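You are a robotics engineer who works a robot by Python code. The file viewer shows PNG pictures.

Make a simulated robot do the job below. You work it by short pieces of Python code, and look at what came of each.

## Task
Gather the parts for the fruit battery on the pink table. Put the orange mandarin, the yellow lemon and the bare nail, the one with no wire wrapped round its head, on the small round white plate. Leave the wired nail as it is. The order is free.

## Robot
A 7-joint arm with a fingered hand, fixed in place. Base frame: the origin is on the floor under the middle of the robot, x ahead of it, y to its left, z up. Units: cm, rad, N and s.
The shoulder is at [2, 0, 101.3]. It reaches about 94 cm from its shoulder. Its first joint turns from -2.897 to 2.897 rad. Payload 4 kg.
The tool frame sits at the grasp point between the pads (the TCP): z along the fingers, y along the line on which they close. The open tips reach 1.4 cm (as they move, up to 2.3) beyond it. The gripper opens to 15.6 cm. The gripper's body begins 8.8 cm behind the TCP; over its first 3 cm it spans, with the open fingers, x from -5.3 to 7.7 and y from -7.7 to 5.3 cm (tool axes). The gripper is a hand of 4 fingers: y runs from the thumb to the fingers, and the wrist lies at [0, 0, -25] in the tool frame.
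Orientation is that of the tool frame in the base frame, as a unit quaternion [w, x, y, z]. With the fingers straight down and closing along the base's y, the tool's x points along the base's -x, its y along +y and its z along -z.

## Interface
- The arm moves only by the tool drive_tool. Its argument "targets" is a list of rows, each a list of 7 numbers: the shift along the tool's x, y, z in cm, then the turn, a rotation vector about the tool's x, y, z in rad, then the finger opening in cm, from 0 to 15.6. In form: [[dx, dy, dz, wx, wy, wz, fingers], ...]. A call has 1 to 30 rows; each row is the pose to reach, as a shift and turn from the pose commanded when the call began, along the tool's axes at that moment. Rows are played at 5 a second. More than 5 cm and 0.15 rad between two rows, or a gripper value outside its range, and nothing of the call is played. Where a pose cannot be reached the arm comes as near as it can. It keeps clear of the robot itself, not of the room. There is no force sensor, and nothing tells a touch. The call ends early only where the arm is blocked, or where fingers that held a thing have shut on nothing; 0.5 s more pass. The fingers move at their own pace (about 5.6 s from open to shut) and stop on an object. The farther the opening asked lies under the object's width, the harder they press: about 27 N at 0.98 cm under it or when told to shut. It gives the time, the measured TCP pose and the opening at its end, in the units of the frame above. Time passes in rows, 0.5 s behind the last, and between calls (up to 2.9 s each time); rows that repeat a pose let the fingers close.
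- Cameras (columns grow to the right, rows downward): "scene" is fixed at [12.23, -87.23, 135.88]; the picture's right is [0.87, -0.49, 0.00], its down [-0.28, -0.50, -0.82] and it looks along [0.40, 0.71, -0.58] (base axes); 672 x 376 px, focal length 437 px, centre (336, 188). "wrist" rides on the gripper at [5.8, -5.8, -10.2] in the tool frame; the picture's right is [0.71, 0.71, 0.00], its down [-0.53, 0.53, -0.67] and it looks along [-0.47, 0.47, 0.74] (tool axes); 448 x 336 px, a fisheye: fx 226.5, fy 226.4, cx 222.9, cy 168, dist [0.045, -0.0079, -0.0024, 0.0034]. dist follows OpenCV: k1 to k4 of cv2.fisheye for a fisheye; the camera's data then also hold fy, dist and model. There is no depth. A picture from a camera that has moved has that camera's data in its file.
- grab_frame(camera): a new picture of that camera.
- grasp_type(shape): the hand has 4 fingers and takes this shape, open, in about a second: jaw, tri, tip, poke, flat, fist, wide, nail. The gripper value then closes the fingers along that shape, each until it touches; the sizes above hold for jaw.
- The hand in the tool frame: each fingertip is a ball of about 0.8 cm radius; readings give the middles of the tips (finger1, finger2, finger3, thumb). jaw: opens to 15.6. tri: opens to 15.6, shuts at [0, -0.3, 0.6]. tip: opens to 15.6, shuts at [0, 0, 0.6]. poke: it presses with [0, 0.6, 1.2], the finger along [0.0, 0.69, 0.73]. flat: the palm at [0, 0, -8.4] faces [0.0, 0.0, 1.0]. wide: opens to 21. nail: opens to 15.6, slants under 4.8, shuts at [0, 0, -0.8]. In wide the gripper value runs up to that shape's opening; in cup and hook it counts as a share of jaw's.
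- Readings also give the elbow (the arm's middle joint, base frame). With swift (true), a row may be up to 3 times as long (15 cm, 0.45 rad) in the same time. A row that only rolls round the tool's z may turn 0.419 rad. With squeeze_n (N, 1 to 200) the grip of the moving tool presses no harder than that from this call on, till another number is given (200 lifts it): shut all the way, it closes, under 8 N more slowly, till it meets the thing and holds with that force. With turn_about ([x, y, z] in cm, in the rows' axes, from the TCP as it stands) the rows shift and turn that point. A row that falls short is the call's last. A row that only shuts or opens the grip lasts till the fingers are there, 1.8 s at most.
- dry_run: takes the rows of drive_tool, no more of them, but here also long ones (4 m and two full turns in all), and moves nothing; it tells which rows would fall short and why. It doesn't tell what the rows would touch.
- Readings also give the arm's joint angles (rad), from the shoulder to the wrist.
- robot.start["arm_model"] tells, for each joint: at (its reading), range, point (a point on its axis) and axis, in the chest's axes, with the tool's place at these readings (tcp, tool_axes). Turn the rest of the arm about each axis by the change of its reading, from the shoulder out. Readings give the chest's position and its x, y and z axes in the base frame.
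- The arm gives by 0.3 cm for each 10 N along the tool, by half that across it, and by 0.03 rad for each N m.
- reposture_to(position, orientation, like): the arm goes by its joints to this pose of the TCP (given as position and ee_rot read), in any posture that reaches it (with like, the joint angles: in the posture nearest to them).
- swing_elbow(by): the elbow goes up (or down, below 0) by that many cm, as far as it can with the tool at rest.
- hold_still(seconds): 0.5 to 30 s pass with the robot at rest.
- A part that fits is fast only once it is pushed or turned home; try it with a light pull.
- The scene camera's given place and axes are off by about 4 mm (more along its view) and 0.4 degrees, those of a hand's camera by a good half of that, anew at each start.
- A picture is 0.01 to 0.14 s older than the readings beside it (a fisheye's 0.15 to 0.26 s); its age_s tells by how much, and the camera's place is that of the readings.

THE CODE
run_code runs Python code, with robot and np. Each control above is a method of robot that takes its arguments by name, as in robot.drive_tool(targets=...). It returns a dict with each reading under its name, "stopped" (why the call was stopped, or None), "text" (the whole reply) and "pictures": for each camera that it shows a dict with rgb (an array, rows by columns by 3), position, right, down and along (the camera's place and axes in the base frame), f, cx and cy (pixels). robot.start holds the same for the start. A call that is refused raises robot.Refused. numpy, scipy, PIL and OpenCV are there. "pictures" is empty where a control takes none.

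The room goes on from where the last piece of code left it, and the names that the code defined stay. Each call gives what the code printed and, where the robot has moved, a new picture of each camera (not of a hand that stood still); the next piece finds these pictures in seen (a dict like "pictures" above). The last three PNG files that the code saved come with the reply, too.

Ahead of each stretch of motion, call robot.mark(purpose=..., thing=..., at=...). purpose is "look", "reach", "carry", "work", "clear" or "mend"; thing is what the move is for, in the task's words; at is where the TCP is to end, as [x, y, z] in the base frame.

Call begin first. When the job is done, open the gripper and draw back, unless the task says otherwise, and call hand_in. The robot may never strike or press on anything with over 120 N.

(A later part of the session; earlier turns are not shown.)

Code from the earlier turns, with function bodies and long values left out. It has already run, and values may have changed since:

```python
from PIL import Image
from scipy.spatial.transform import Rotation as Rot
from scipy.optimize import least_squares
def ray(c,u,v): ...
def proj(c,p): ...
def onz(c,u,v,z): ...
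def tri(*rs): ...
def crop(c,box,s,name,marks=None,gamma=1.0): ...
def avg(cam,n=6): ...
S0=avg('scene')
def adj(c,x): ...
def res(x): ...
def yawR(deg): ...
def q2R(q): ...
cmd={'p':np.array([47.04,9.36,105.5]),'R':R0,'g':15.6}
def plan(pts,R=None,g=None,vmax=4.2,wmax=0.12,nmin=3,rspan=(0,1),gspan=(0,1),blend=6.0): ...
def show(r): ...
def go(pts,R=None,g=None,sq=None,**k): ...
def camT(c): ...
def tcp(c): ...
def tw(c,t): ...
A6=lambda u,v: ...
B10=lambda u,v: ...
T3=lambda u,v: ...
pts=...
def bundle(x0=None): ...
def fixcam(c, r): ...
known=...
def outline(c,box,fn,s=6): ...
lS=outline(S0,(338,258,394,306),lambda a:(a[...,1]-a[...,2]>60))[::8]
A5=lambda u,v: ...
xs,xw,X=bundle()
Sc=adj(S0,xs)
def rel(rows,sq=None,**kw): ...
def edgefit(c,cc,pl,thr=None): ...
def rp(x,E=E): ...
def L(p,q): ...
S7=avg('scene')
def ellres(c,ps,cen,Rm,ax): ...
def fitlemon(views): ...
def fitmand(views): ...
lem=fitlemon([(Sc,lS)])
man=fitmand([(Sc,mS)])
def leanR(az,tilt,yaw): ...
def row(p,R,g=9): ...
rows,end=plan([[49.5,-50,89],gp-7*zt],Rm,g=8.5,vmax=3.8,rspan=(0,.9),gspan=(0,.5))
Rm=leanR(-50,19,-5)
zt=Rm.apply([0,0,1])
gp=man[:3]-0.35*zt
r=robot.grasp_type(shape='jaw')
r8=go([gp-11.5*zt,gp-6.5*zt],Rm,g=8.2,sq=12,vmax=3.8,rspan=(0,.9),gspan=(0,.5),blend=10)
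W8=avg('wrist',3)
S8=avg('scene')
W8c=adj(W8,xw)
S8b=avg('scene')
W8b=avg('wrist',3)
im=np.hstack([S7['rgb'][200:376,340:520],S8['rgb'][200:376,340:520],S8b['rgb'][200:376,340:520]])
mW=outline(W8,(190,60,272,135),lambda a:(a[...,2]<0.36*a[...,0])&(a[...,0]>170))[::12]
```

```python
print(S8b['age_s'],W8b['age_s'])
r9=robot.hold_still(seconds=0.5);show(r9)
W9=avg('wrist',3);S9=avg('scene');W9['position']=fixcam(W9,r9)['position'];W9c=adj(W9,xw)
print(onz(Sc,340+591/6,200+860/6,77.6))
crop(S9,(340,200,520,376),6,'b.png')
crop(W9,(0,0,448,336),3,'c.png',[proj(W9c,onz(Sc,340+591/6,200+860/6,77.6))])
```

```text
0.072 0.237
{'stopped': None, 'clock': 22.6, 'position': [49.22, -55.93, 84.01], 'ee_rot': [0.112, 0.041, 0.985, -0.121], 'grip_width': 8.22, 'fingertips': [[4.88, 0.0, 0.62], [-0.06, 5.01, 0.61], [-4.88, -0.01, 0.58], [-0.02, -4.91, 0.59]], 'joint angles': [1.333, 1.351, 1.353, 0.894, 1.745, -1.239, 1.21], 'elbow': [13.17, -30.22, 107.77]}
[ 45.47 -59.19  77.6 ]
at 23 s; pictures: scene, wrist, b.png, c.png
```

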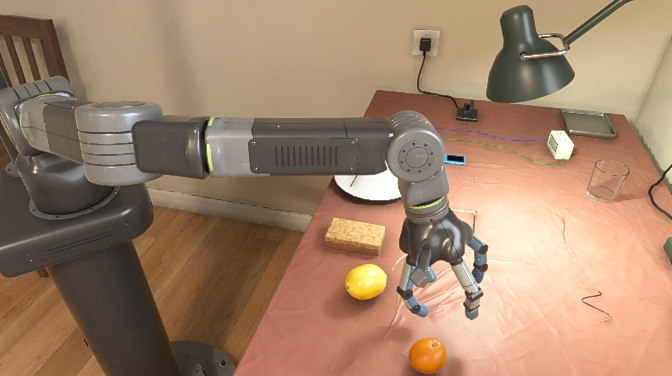

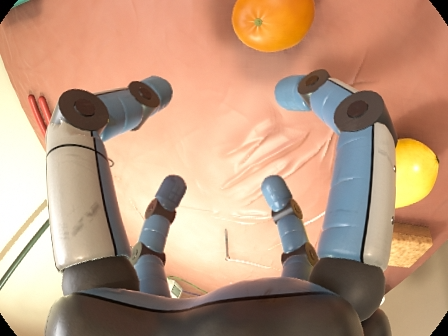

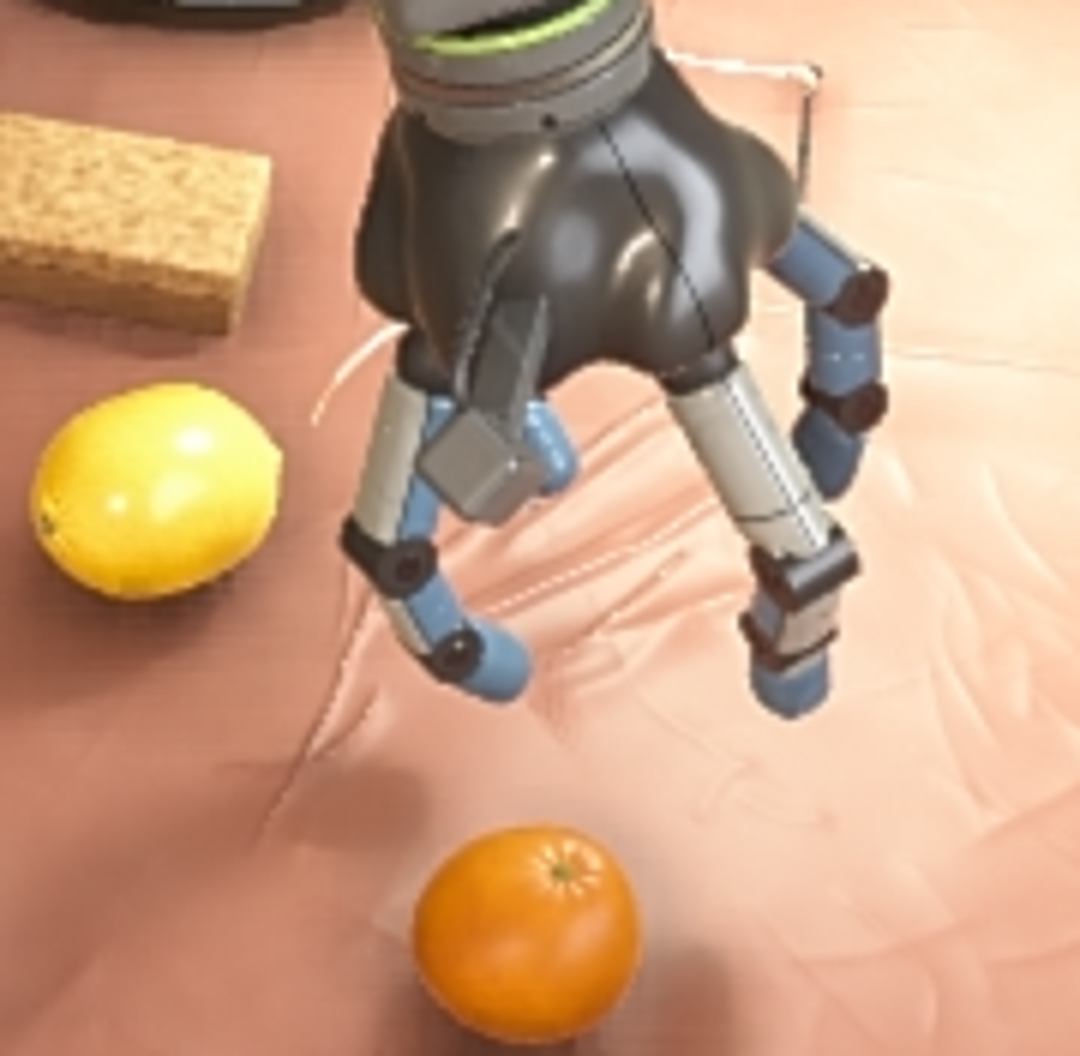

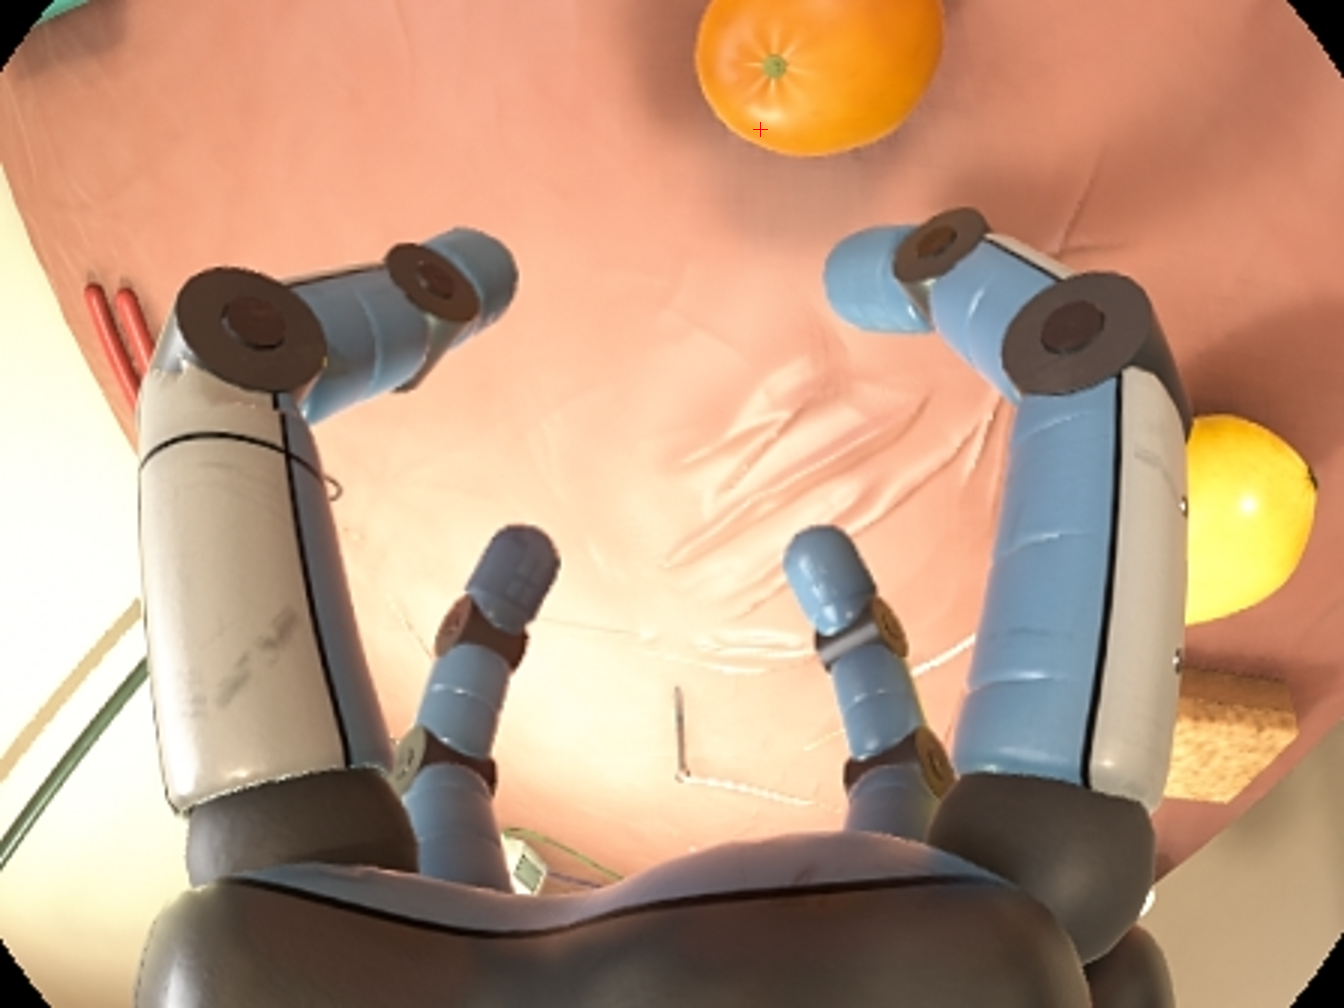

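```python
mS9=np.array([(340+u/6,200+v/6) for u,v in [(414,930),(422,893),(455,853),(505,829),(550,825),(595,840),(628,880),(640,935),(630,982),(595,1022),(535,1042),(475,1028),(432,990)]])
mW9=np.array([T3(*u) for u in [(709,4),(697,40),(699,80),(718,118),(760,147),(808,156),(860,146),(903,120),(932,80),(944,35),(941,5)]])
print('scene only');m1=fitmand([(Sc,mS9)])
print('both');man2=fitmand([(Sc,mS9),(W9c,mW9)])
print('stem',tri(ray(Sc,340+561/6,200+872/6),ray(W9c,*T3(775,67))))
print('stem before',onz(Sc,335+1024/8,255+446/8,79.7))
known+=[(S0,tw(W9,t),(340+u/6,200+v/6),.5) for t,(u,v) in [([4.9,0,.6],(494,664)),([0,-4.9,.6],(790,677)),([-4.9,0,.6],(823,466))]]
pts['stem']=[(W9,T3(775,67),.7),(S0,(340+561/6,200+872/6),.5)]
pts['wn'].append((W9,T3(682,777),1))
pts['lstem']=[(W9,T3(1313,480),1),(S0,(335+101/8,255+260/8),.7)]
xs,xw,X=bundle();Sc=adj(S0,xs);W9c=adj(W9,xw)
man2=fitmand([(Sc,mS9),(W9c,mW9)])
lW9=np.array([T3(*u) for u in [(1200,417),(1235,415),(1275,432),(1303,465),(1315,510),(1302,560),(1270,596),(1230,617),(1195,623)]])
lem=fitlemon([(Sc,lS[::4]),(W9c,lW9)])
crop(W9,(200,0,448,230),5,'c.png',list(mW9)+list(lW9)+[proj(W9c,man2[:3])])
```

```text
scene only
mand [ 45.76 -57.36  71.91   2.84  -3.14] 0.04124020211886569
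both
mand [ 45.81 -56.39  71.67   1.69  -3.38] 4.288937620806358e-11
stem (array([ 43.81, -59.81,  79.08]), [np.float64(0.04950198397968282), np.float64(0.04950198397965606)])
stem before [ 51.47 -57.55  79.7 ]
[0.04 0.15 1.  ] [-0.36 -0.33  0.32] [-0.    0.18  0.06] [-0.04 -0.06 -0.15]
[-0.4  -0.08  0.01 -0.52  0.32 -0.19 -0.14 -0.63  0.71  0.57 -1.54 -1.45
  0.17 -0.52 -0.39 -0.65 -0.33 -0.14 -0.09 -0.16  1.09  0.88 -0.18  0.16
 -2.68 -0.38 -0.23  0.43  2.39 -0.7  -0.94 -0.57 -2.16  0.98 -0.4   0.09
 -0.54  0.77 -0.25 -0.13 -0.9   0.09  0.07  0.25  0.85  0.8   0.11  0.2
  0.54  0.47  1.4   0.11  0.74  0.15  0.31 -0.1  -0.29 -0.08 -0.91  0.89
 -0.05  0.89  0.41 -0.23 -0.27  0.42  0.58 -0.22  1.17 -1.48 -1.04  0.18
 -0.6   0.17  0.09 -0.83  0.08  0.05  0.09  0.03 -0.19  0.35 -0.23  0.35
 -0.02  0.19  0.11  0.42  0.45 -0.1   1.03 -0.11 -0.04 -0.22 -0.04 -0.33
  0.15  0.04 -0.04 -0.15  0.15  0.51  2.   -1.24 -1.15  1.12 -0.02  0.91
  0.32 -0.18 -0.26 -0.66]
c1 [ 53.91 -32.89  77.78] [0.08 0.09 0.14]
c2 [ 49.64 -37.15  77.77] [0.07 0.07 0.13]
c3 [ 42.17 -29.53  77.77] [0.08 0.11 0.13]
c4 [ 46.39 -25.39  77.77] [0.09 0.15 0.14]
npt [ 44.5  -34.66  78.12] [0.06 0.07 0.15]
scr [ 86.83 -17.65  75.33] [0.23 0.2  0.24]
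btn [ 82.95 -13.8   75.37] [0.33 0.29 0.27]
wn [ 75.34 -36.57  75.36] [0.34 0.18 0.31]
plug [108.37  23.83  90.41] [1.46 1.65 0.53]
corner [95.77 32.1  74.23] [0.79 0.71 0.63]
head [ 51.53 -27.61  78.17] [0.13 0.37 0.35]
stem [ 43.79 -59.81  79.28] [0.07 0.05 0.17]
lstem [ 38.9  -43.35  78.46] [0.09 0.25 0.27]
mand [ 45.74 -56.67  70.91   2.07  -4.14] 3.066604101375392e-12
lemon [ 42.59 -43.44  77.94   3.72   2.96  -0.16] -9.015420983414952 0.05481175002890396
at 23 s; pictures: c.png
```

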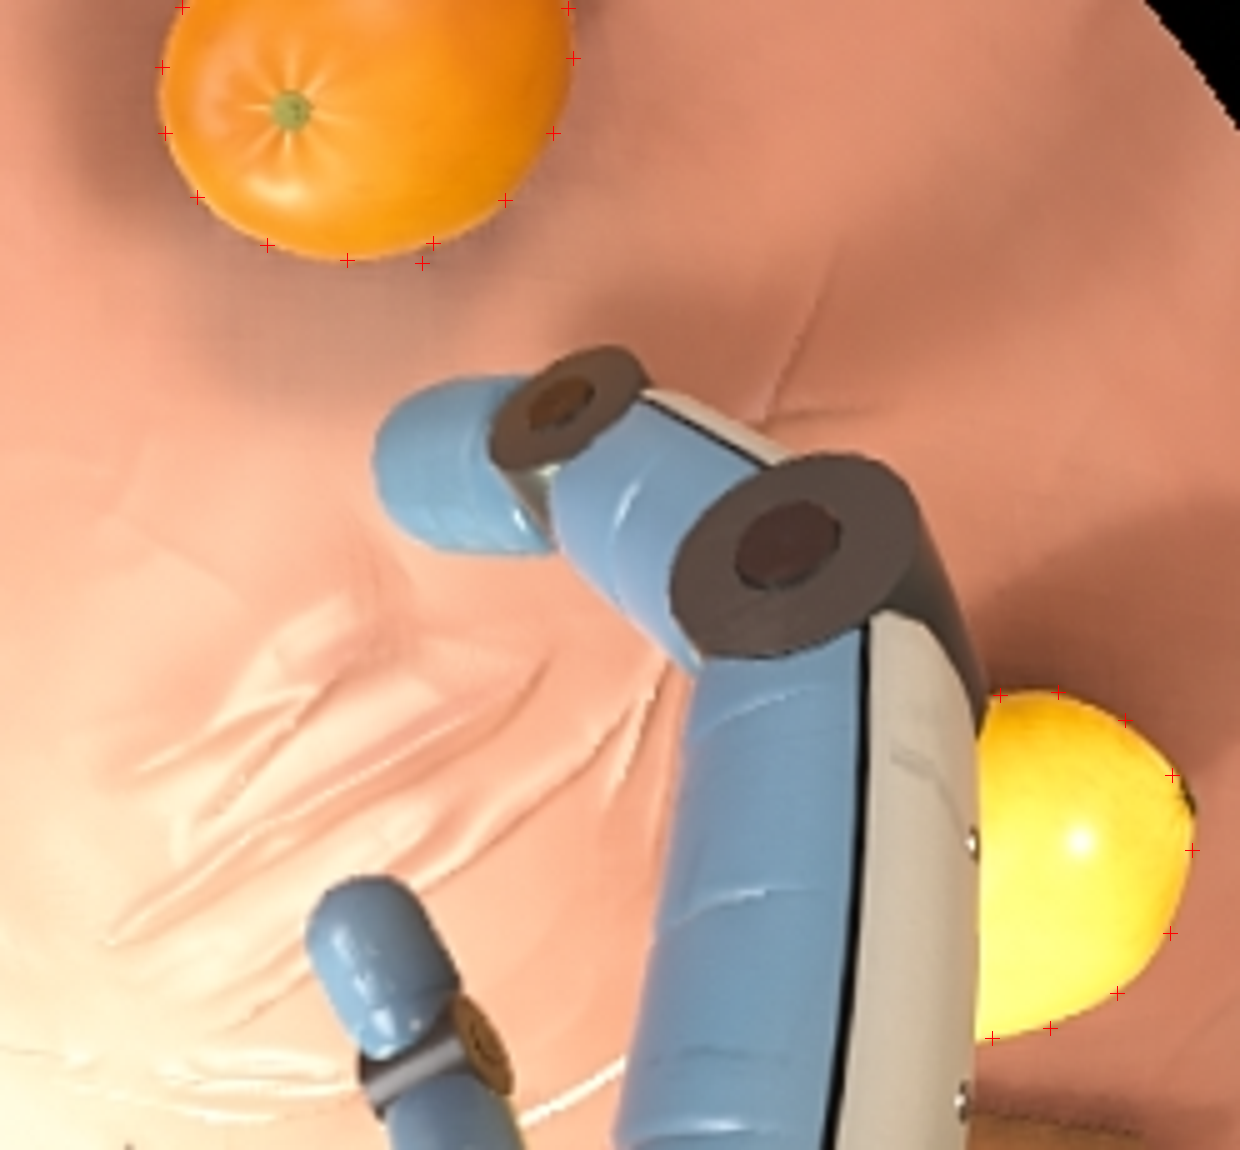

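```python
def fitmand(views,x0,zs=75.1,w=1):
    f=lambda x:np.concatenate([ellres(c,ps,x[:3],np.eye(3),np.array([x[3],x[3],x[4]]))/np.mean([x[3],x[3],x[4]])*2.5 for c,ps in views]+[[(x[2]-x[4]-zs)*w]])
    s=least_squares(f,list(x0)+[2.7,2.3],loss='soft_l1',f_scale=0.1);print('mand',s.x,np.std(s.fun));return s.x
fitmand([(Sc,mS9),(W9c,mW9)],[43.2,-59.8,77.4],w=0.01)
man2=fitmand([(Sc,mS9),(W9c,mW9)],[43.2,-59.8,77.4])
off=cmd['p']-tcp(W9)[0];print('cmd-actual',off)
Rm2=leanR(-55,16,-10);zt=Rm2.apply([0,0,1]);gp=man2[:3]-0.45*zt
print(gp,[gp+Rm2.apply(t) for t in [[4.5,0,.6],[0,4.5,.6],[-4.5,0,.6],[0,-4.5,.6]]])
rows,end=plan([gp+off-6.8*zt,gp+off],Rm2,g=7.4,vmax=2.5,rspan=(0,.7),gspan=(.3,.8),blend=2.5)
print(len(rows),robot.dry_run(targets=rows.tolist())['text'])
for rw in rows:
    pp=cmd['p']-off+cmd['R'].apply(rw[:3]);RR=cmd['R']*Rot.from_rotvec(rw[3:6]);q=rw[6]/2+.8
    print(pp,min(np.linalg.norm(pp+RR.apply(t)-man2[:3]) for t in [[q,0,.6],[0,q,.6],[-q,0,.6],[0,-q,.6]])-0.8-2.7)
```

```text
mand [ 43.03 -59.74  77.37   2.71   2.36] 0.10984991887354226
mand [ 43.02 -59.75  77.39   2.72   2.3 ] 0.11021161518274195
cmd-actual [ 0.08  0.17 -0.02]
[ 42.95 -59.65  77.83] [array([ 38.68, -59.1 ,  76.37]), array([ 43.89, -55.45,  76.37]), array([ 47.4 , -60.46,  78.13]), array([ 42.19, -64.11,  78.13])]
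7 every row is in reach
fingertips at the last pose, as now bent (base frame): [[38.4, -59.0, 76.3], [44.1, -55.0, 76.3], [47.9, -60.4, 78.2], [42.2, -64.4, 78.2]]
[ 48.29 -56.24  84.12] 2.7959134764071054
[ 46.17 -56.86  84.2 ] 2.7643161873565187
[ 43.93 -57.52  84.27] 3.4583660971895815
[ 42.27 -58.34  83.13] 3.466377705699002
[ 42.44 -58.93  80.89] 1.986974140248166
[ 42.79 -59.43  78.77] 1.0760191536629353
[ 42.95 -59.65  77.83] 1.0024993059410896
at 23 s; pictures: scene, wrist
```

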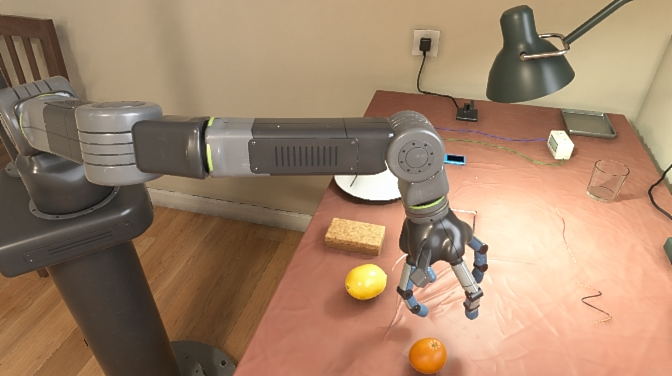

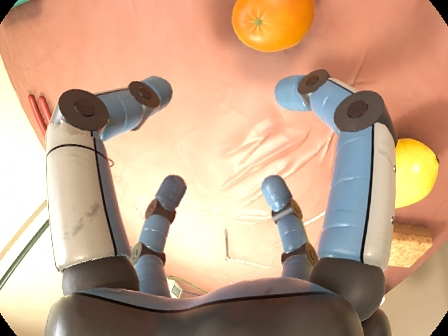

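```python
gp=man2[:3]-0.4*zt
robot.mark(purpose='reach',thing='orange mandarin',at=gp.tolist())
r10=go([gp+off-6.8*zt,gp+off],Rm2,g=7.4,vmax=2.3,rspan=(0,.7),gspan=(.3,.8),blend=3)
W10=avg('wrist',3);S10=avg('scene');W10['position']=fixcam(W10,r10)['position'];W10c=adj(W10,xw);print(tcp(W10)[0],gp)
crop(S10,(340,200,520,376),6,'b.png')
crop(W10,(0,0,448,336),3,'c.png',[proj(W10c,man2[:3])])
```

```text
{'stopped': None, 'clock': 24.6, 'position': [42.89, -59.62, 77.7], 'ee_rot': [0.089, 0.086, 0.986, -0.108], 'grip_width': 7.35, 'fingertips': [[4.52, 0.02, 0.61], [0.0, 4.46, 0.61], [-4.53, 0.02, 0.61], [-0.02, -4.51, 0.56]], 'joint angles': [1.429, 1.436, 1.323, 0.899, 1.717, -1.208, 1.208], 'elbow': [9.99, -31.51, 104.69]}
[ 42.91 -59.62  77.8 ] [ 42.96 -59.66  77.78]
at 25 s; pictures: scene, wrist, b.png, c.png
```

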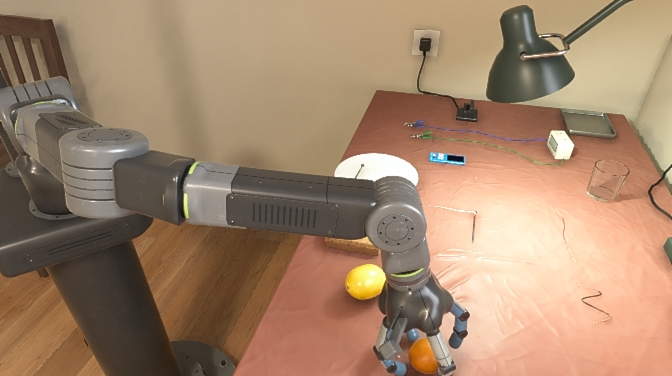

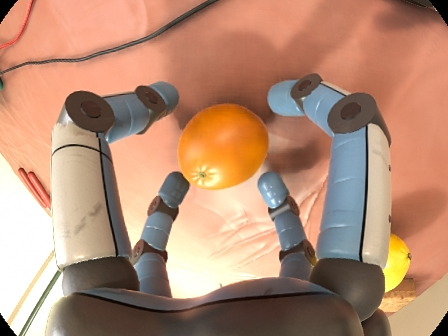

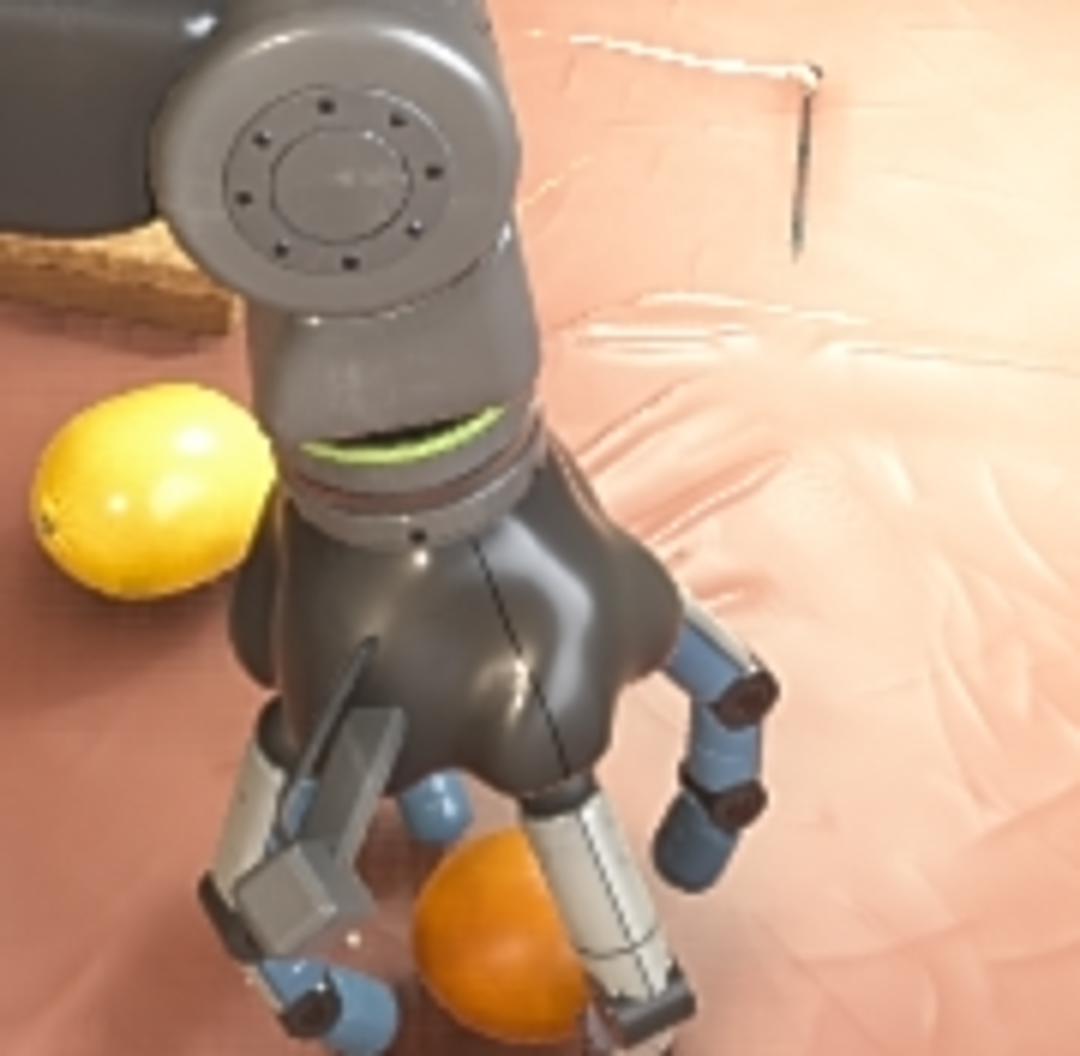

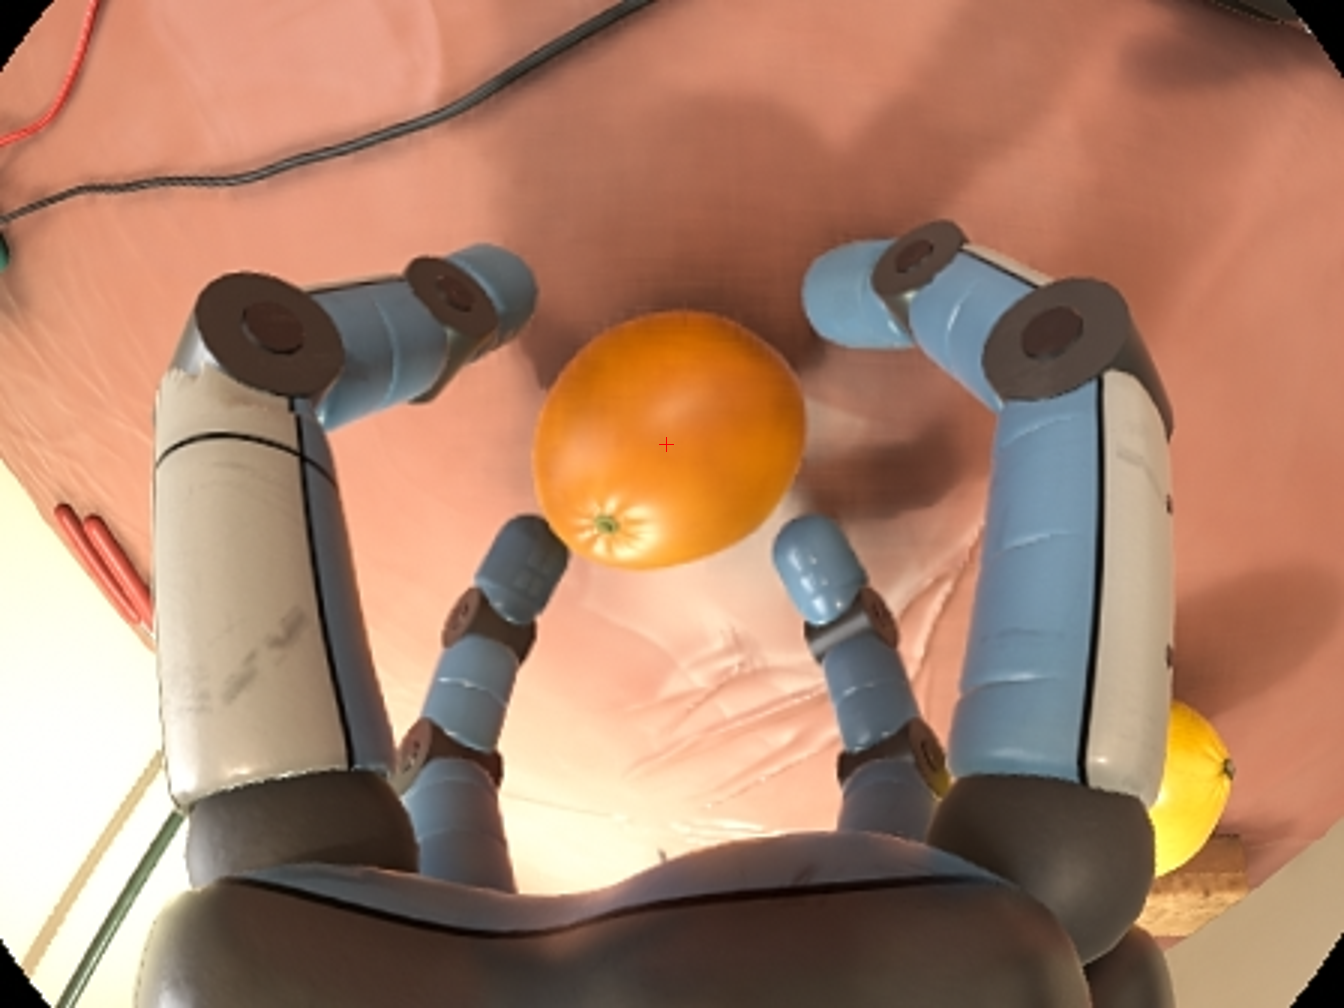

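```python
r11=rel([[0,0,0,0,0,0,4.0]],sq=10)
W11=avg('wrist',3);S11=avg('scene');W11['position']=fixcam(W11,r11)['position'];W11c=adj(W11,xw);print(tcp(W11)[0],gp)
crop(W11,(0,0,448,336),3,'c.png',[proj(W11c,man2[:3])])
crop(S11,(320,140,440,215),9,'b.png')
```

```text
{'stopped': None, 'clock': 25.7, 'position': [42.9, -59.61, 77.69], 'ee_rot': [0.089, 0.086, 0.986, -0.108], 'grip_width': 5.04, 'fingertips': [[3.15, -0.02, 0.48], [-0.01, 2.89, 0.54], [-3.21, -0.06, 0.51], [0.01, -3.02, 0.52]], 'joint angles': [1.429, 1.436, 1.321, 0.901, 1.717, -1.206, 1.21], 'elbow': [9.99, -31.51, 104.69]}
[ 42.92 -59.62  77.79] [ 42.96 -59.66  77.78]
at 26 s; pictures: scene, wrist, c.png, b.png
```

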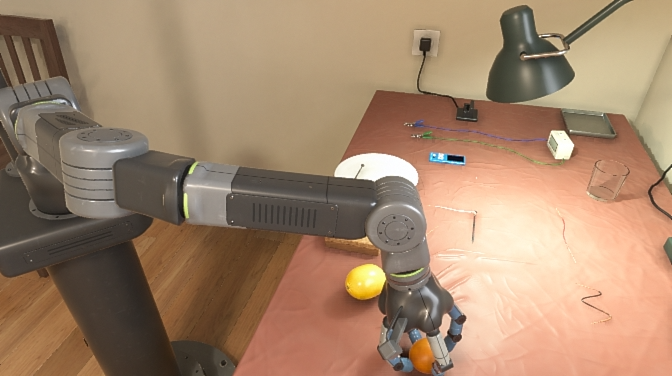

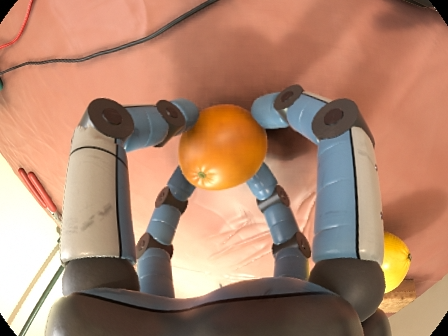

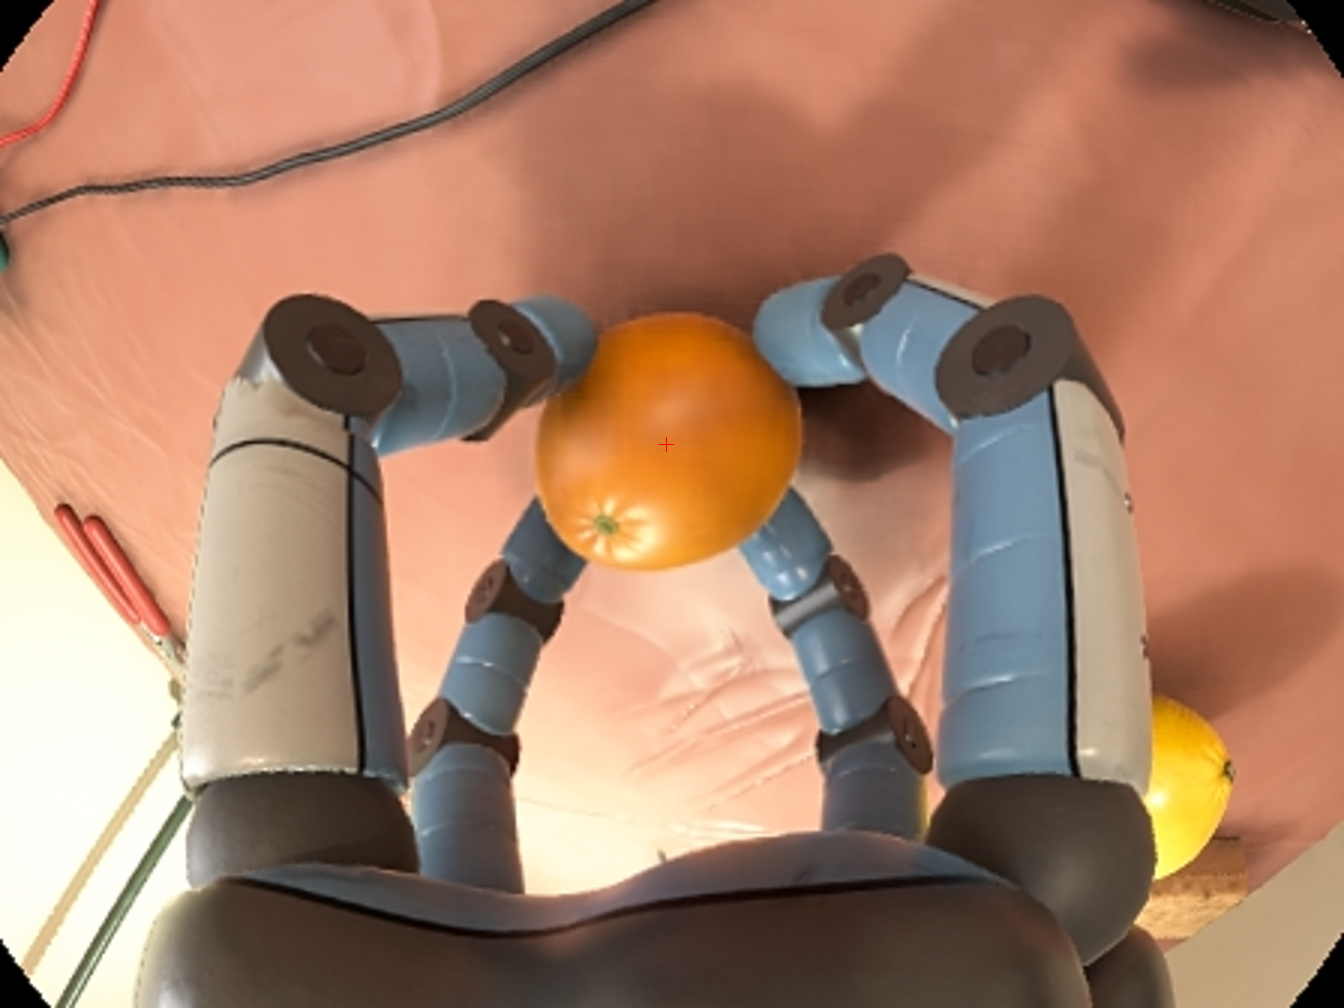

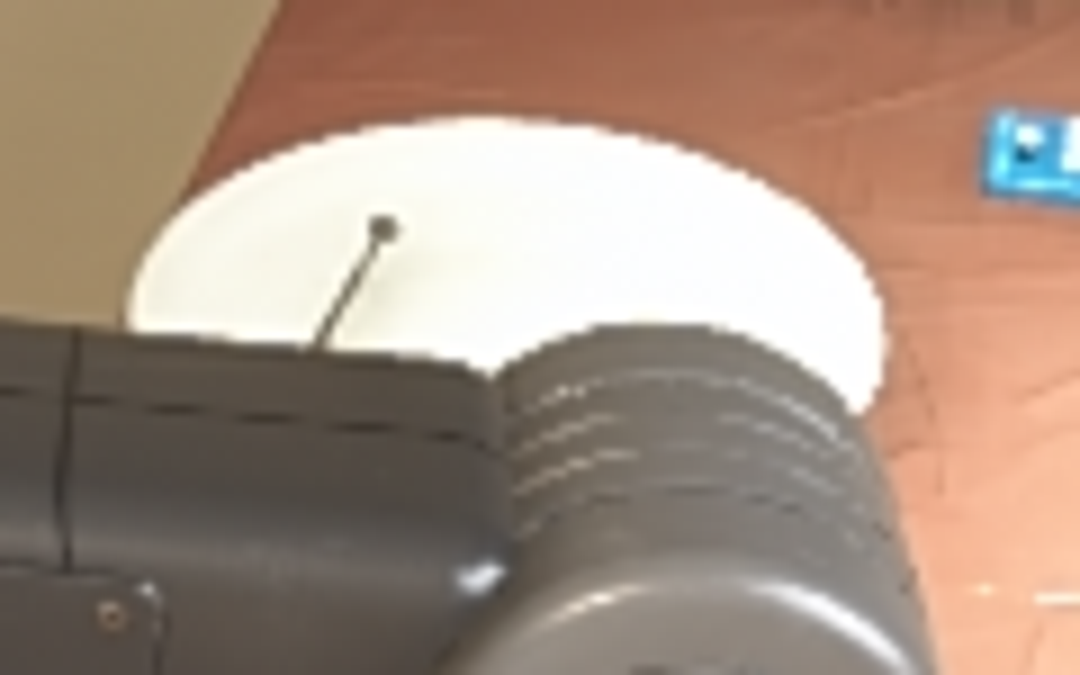

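```python
Rp=leanR(-13,16,32);tm=np.array([66.6,-14.7,78.2])
robot.mark(purpose='carry',thing='orange mandarin',at=tm.tolist())
p=cmd['p'].copy()
path=[[p[0],p[1]+0.5,85.5],[tm[0]+off[0]-1,tm[1]+off[1]-2,85.5],tm+off+[0,0,1.8]]
rows,end=plan(path,Rp,vmax=3.8,rspan=(.15,.9),blend=7)
t=robot.dry_run(targets=rows.tolist())['text'];print(len(rows),t)
if t.startswith('every'):
    r12=go(path,Rp,vmax=3.8,rspan=(.15,.9),blend=7)
    W12=avg('wrist',3);S12=avg('scene');W12['position']=fixcam(W12,r12)['position'];W12c=adj(W12,xw);print(tcp(W12)[0],cmd['p'])
    crop(W12,(0,0,448,336),3,'c.png',gamma=1.5)
    crop(S12,(310,110,440,215),9,'b.png')
```

```text
19 every row is in reach
fingertips at the last pose, as now bent (base frame): [[64.2, -16.4, 78.9], [65.4, -12.2, 79.0], [69.5, -13.0, 80.2], [68.3, -17.2, 80.1]]
{'stopped': None, 'clock': 30.1, 'position': [66.74, -14.51, 80.13], 'ee_rot': [0.124, -0.271, 0.952, -0.07], 'grip_width': 4.97, 'fingertips': [[3.15, -0.02, 0.48], [-0.01, 2.89, 0.54], [-3.21, 0.02, 0.51], [0.01, -3.02, 0.52]], 'joint angles': [0.897, 1.353, 1.379, 1.307, 1.663, -1.216, 1.428], 'elbow': [24.7, -22.88, 107.82]}
[ 66.72 -14.57  80.19] [ 66.68 -14.53  79.98]
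at 30 s; pictures: scene, wrist, c.png, b.png
```

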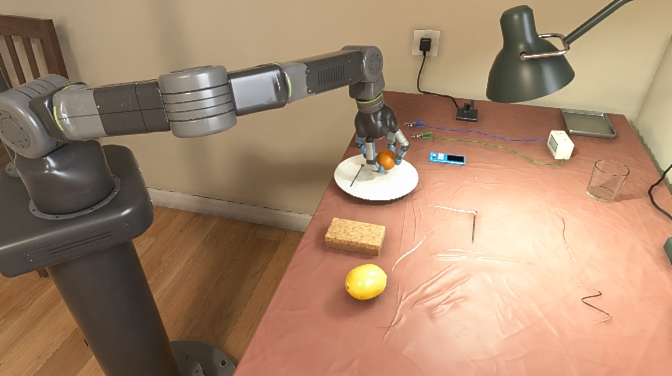

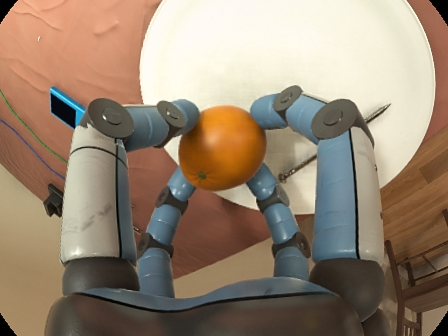

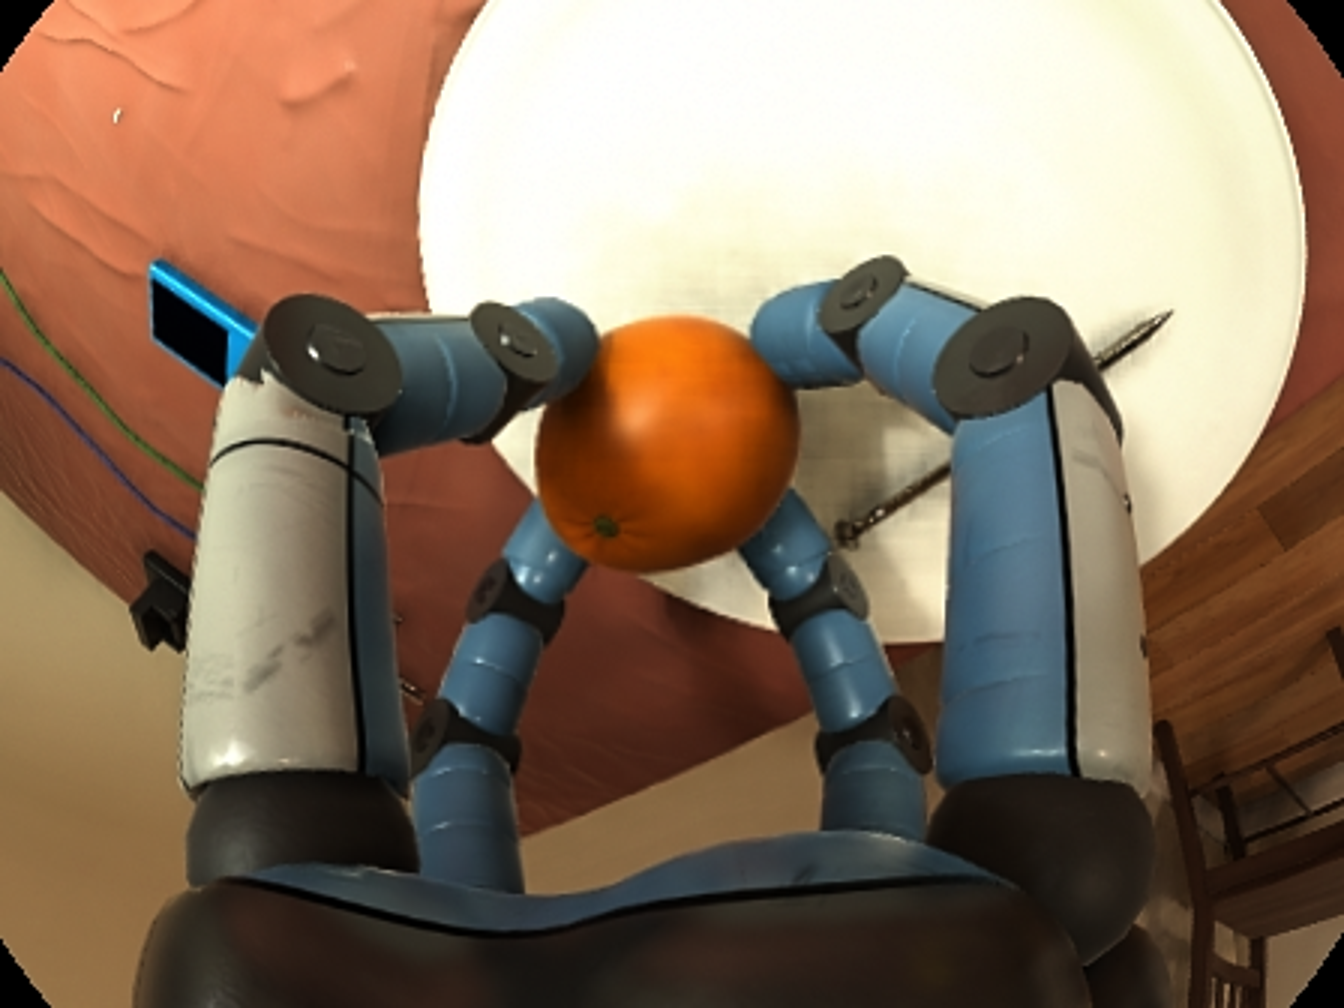

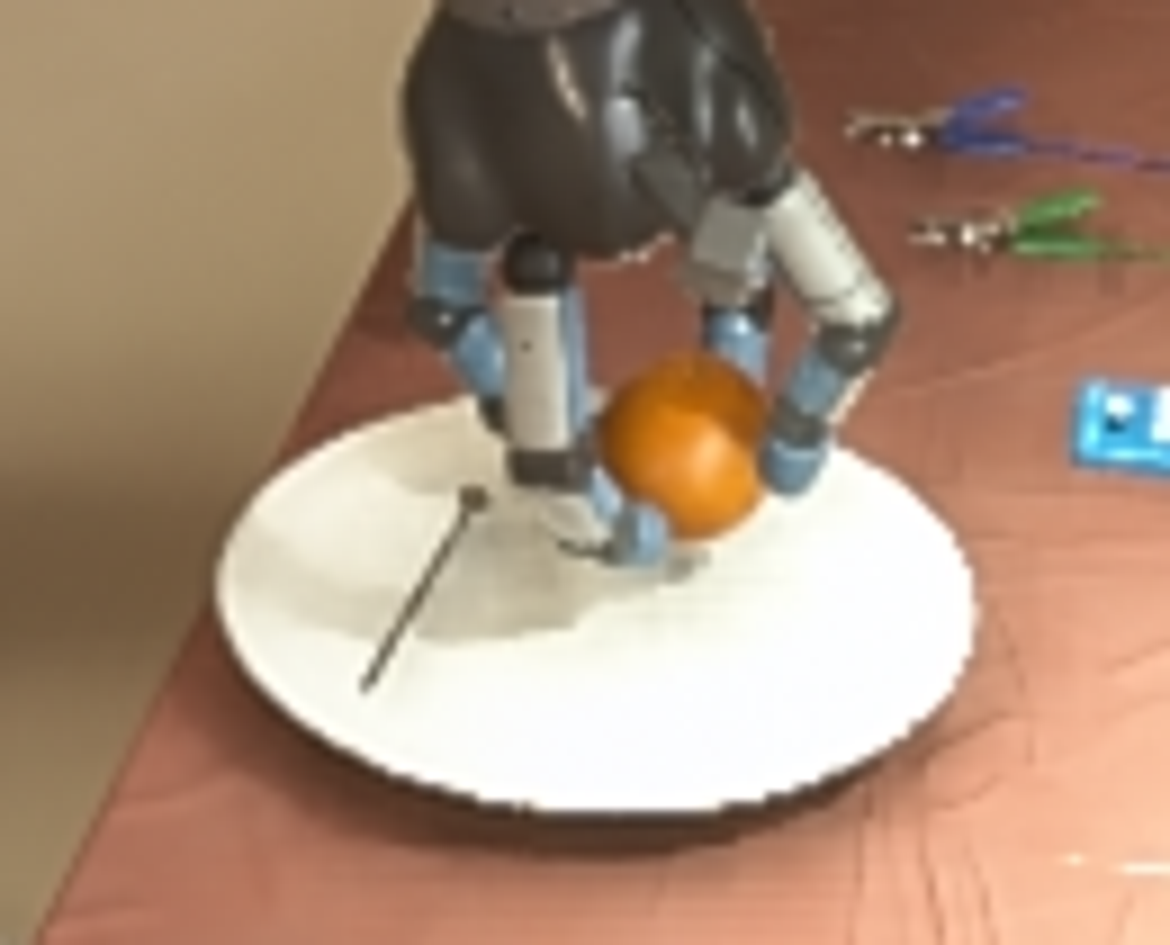

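```python
print('head',tri(ray(W12c,*T3(847,535)),ray(Sc,310+473/9,110+498/9)),'pt',tri(ray(W12c,*T3(1172,311)),ray(Sc,310+363/9,110+693/9)))
r13=go([[66.6,-14.65,78.05]],vmax=0.9)
W13=avg('wrist',3);S13=avg('scene');W13['position']=fixcam(W13,r13)['position'];print(tcp(W13)[0],cmd['p'])
crop(W13,(0,0,448,336),3,'c.png',gamma=1.5)
crop(S13,(310,110,440,215),9,'b.png')
```

```text
head (array([64.05, -8.57, 75.73]), [np.float64(0.00574833056803617), np.float64(0.005748330568022106)]) pt (array([ 56.3 , -15.47,  76.01]), [np.float64(0.010488153210500454), np.float64(0.010488153210506217)])
{'stopped': None, 'clock': 31.1, 'position': [66.6, -14.71, 78.29], 'ee_rot': [0.124, -0.271, 0.952, -0.07], 'grip_width': 4.98, 'fingertips': [[3.15, -0.02, 0.48], [-0.01, 2.89, 0.54], [-3.21, 0.02, 0.51], [0.01, -3.02, 0.52]], 'joint angles': [0.899, 1.375, 1.356, 1.311, 1.646, -1.187, 1.433], 'elbow': [24.81, -22.9, 106.85]}
[ 66.62 -14.67  78.25] [ 66.6  -14.65  78.05]
at 31 s; pictures: scene, wrist, c.png, b.png
```

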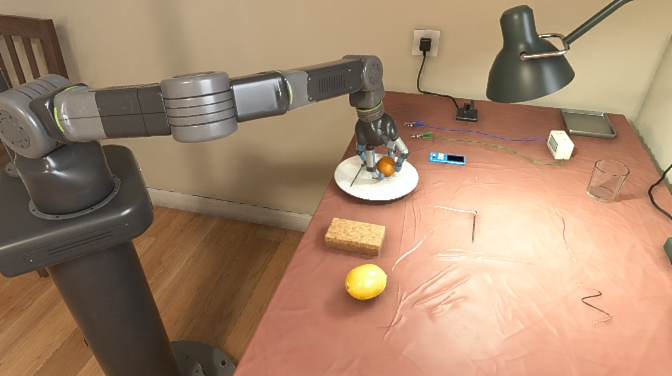

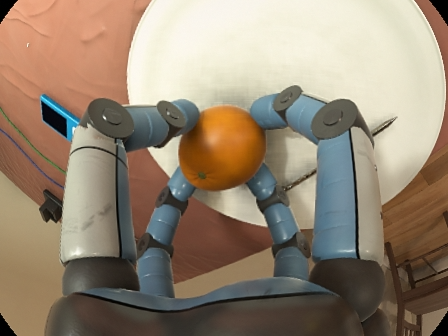

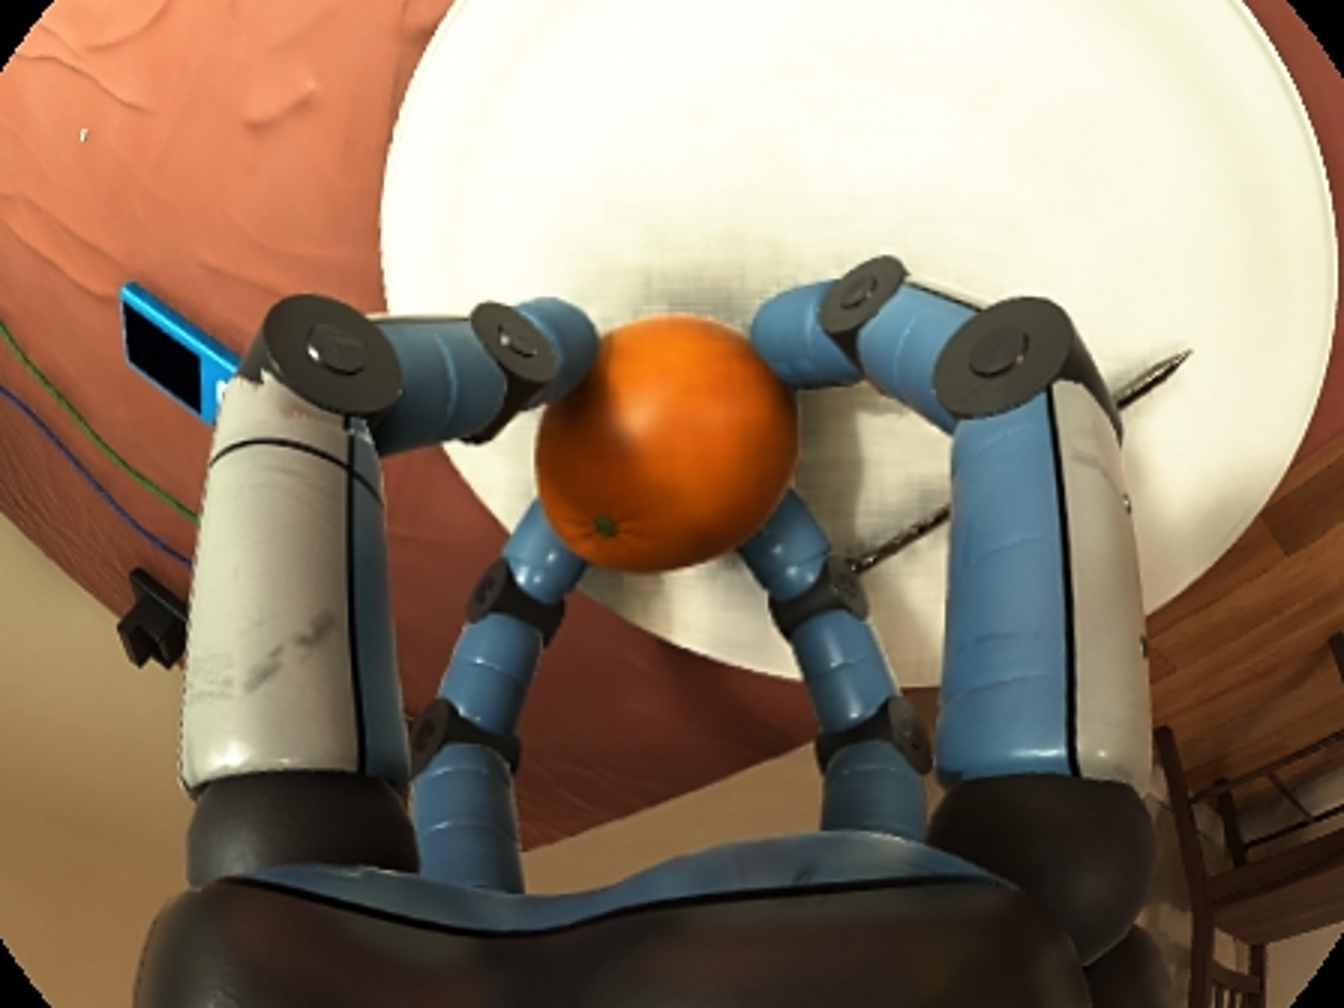

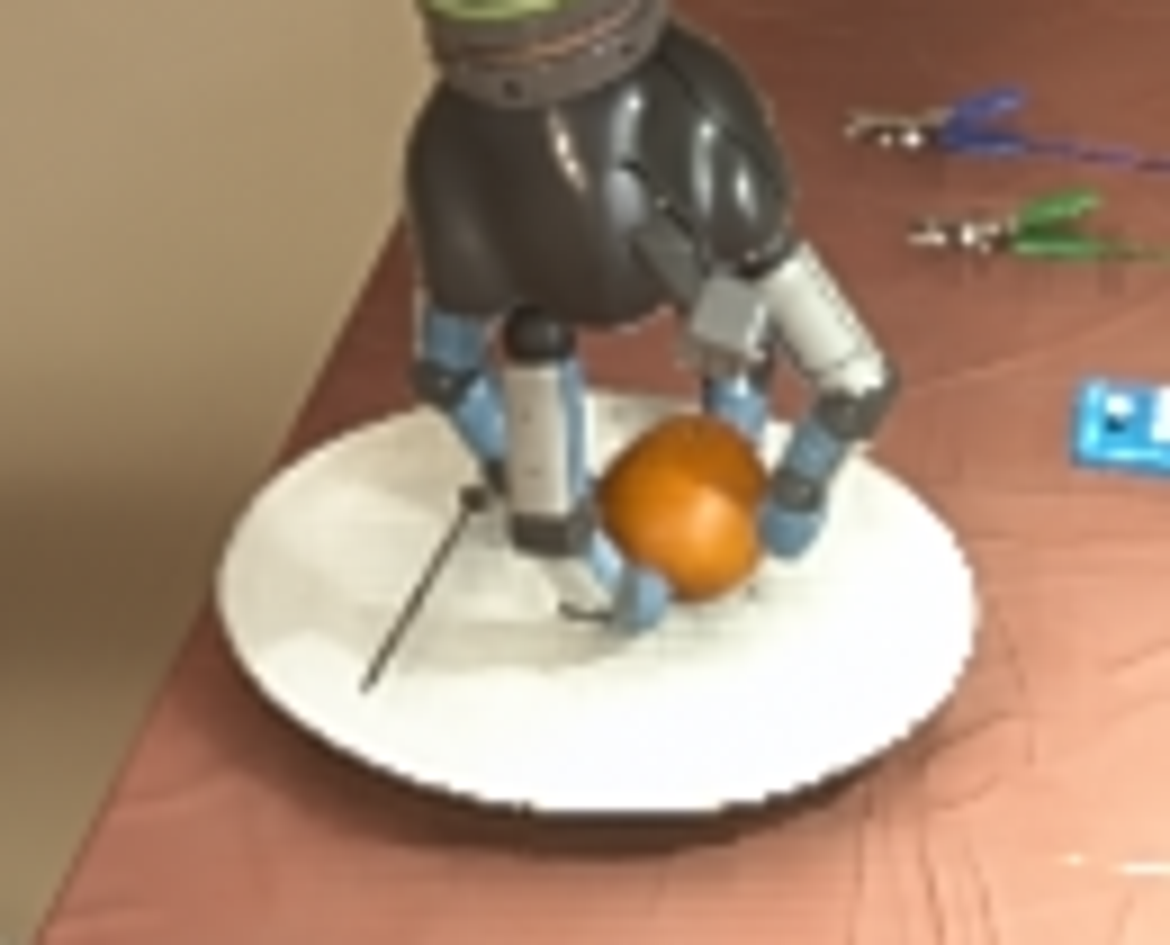

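```python
d=list(cmd['R'].inv().apply([0,0,-0.25]))
r=rel([d+[0,0,0,4.0]])
robot.mark(purpose='clear',thing='orange mandarin',at=(cmd['p']-7*cmd['R'].apply([0,0,1])).tolist())
r14=rel([[0,0,0,0,0,0,7.2]])
W14=avg('wrist',3);S14=avg('scene');print(tcp(W14)[0],cmd['p'])
crop(W14,(0,0,448,336),3,'c.png',gamma=1.5)
```

```text
{'stopped': None, 'clock': 31.5, 'position': [66.61, -14.73, 78.25], 'ee_rot': [0.126, -0.272, 0.952, -0.069], 'grip_width': 4.98, 'fingertips': [[3.15, -0.02, 0.48], [-0.01, 2.89, 0.54], [-3.21, 0.02, 0.51], [0.01, -3.02, 0.52]], 'joint angles': [0.901, 1.375, 1.354, 1.314, 1.644, -1.183, 1.435], 'elbow': [24.81, -22.9, 106.85]}
{'stopped': None, 'clock': 33.2, 'position': [66.69, -14.72, 78.02], 'ee_rot': [0.122, -0.272, 0.952, -0.067], 'grip_width': 7.16, 'fingertips': [[4.44, 0.06, 0.59], [-0.03, 4.36, 0.6], [-4.43, -0.02, 0.66], [0.05, -4.43, 0.64]], 'joint angles': [0.895, 1.379, 1.354, 1.302, 1.651, -1.189, 1.426], 'elbow': [25.13, -22.62, 106.88]}
[ 66.62 -14.73  78.02] [ 66.6  -14.65  77.8 ]
at 33 s; pictures: scene, wrist, c.png
```

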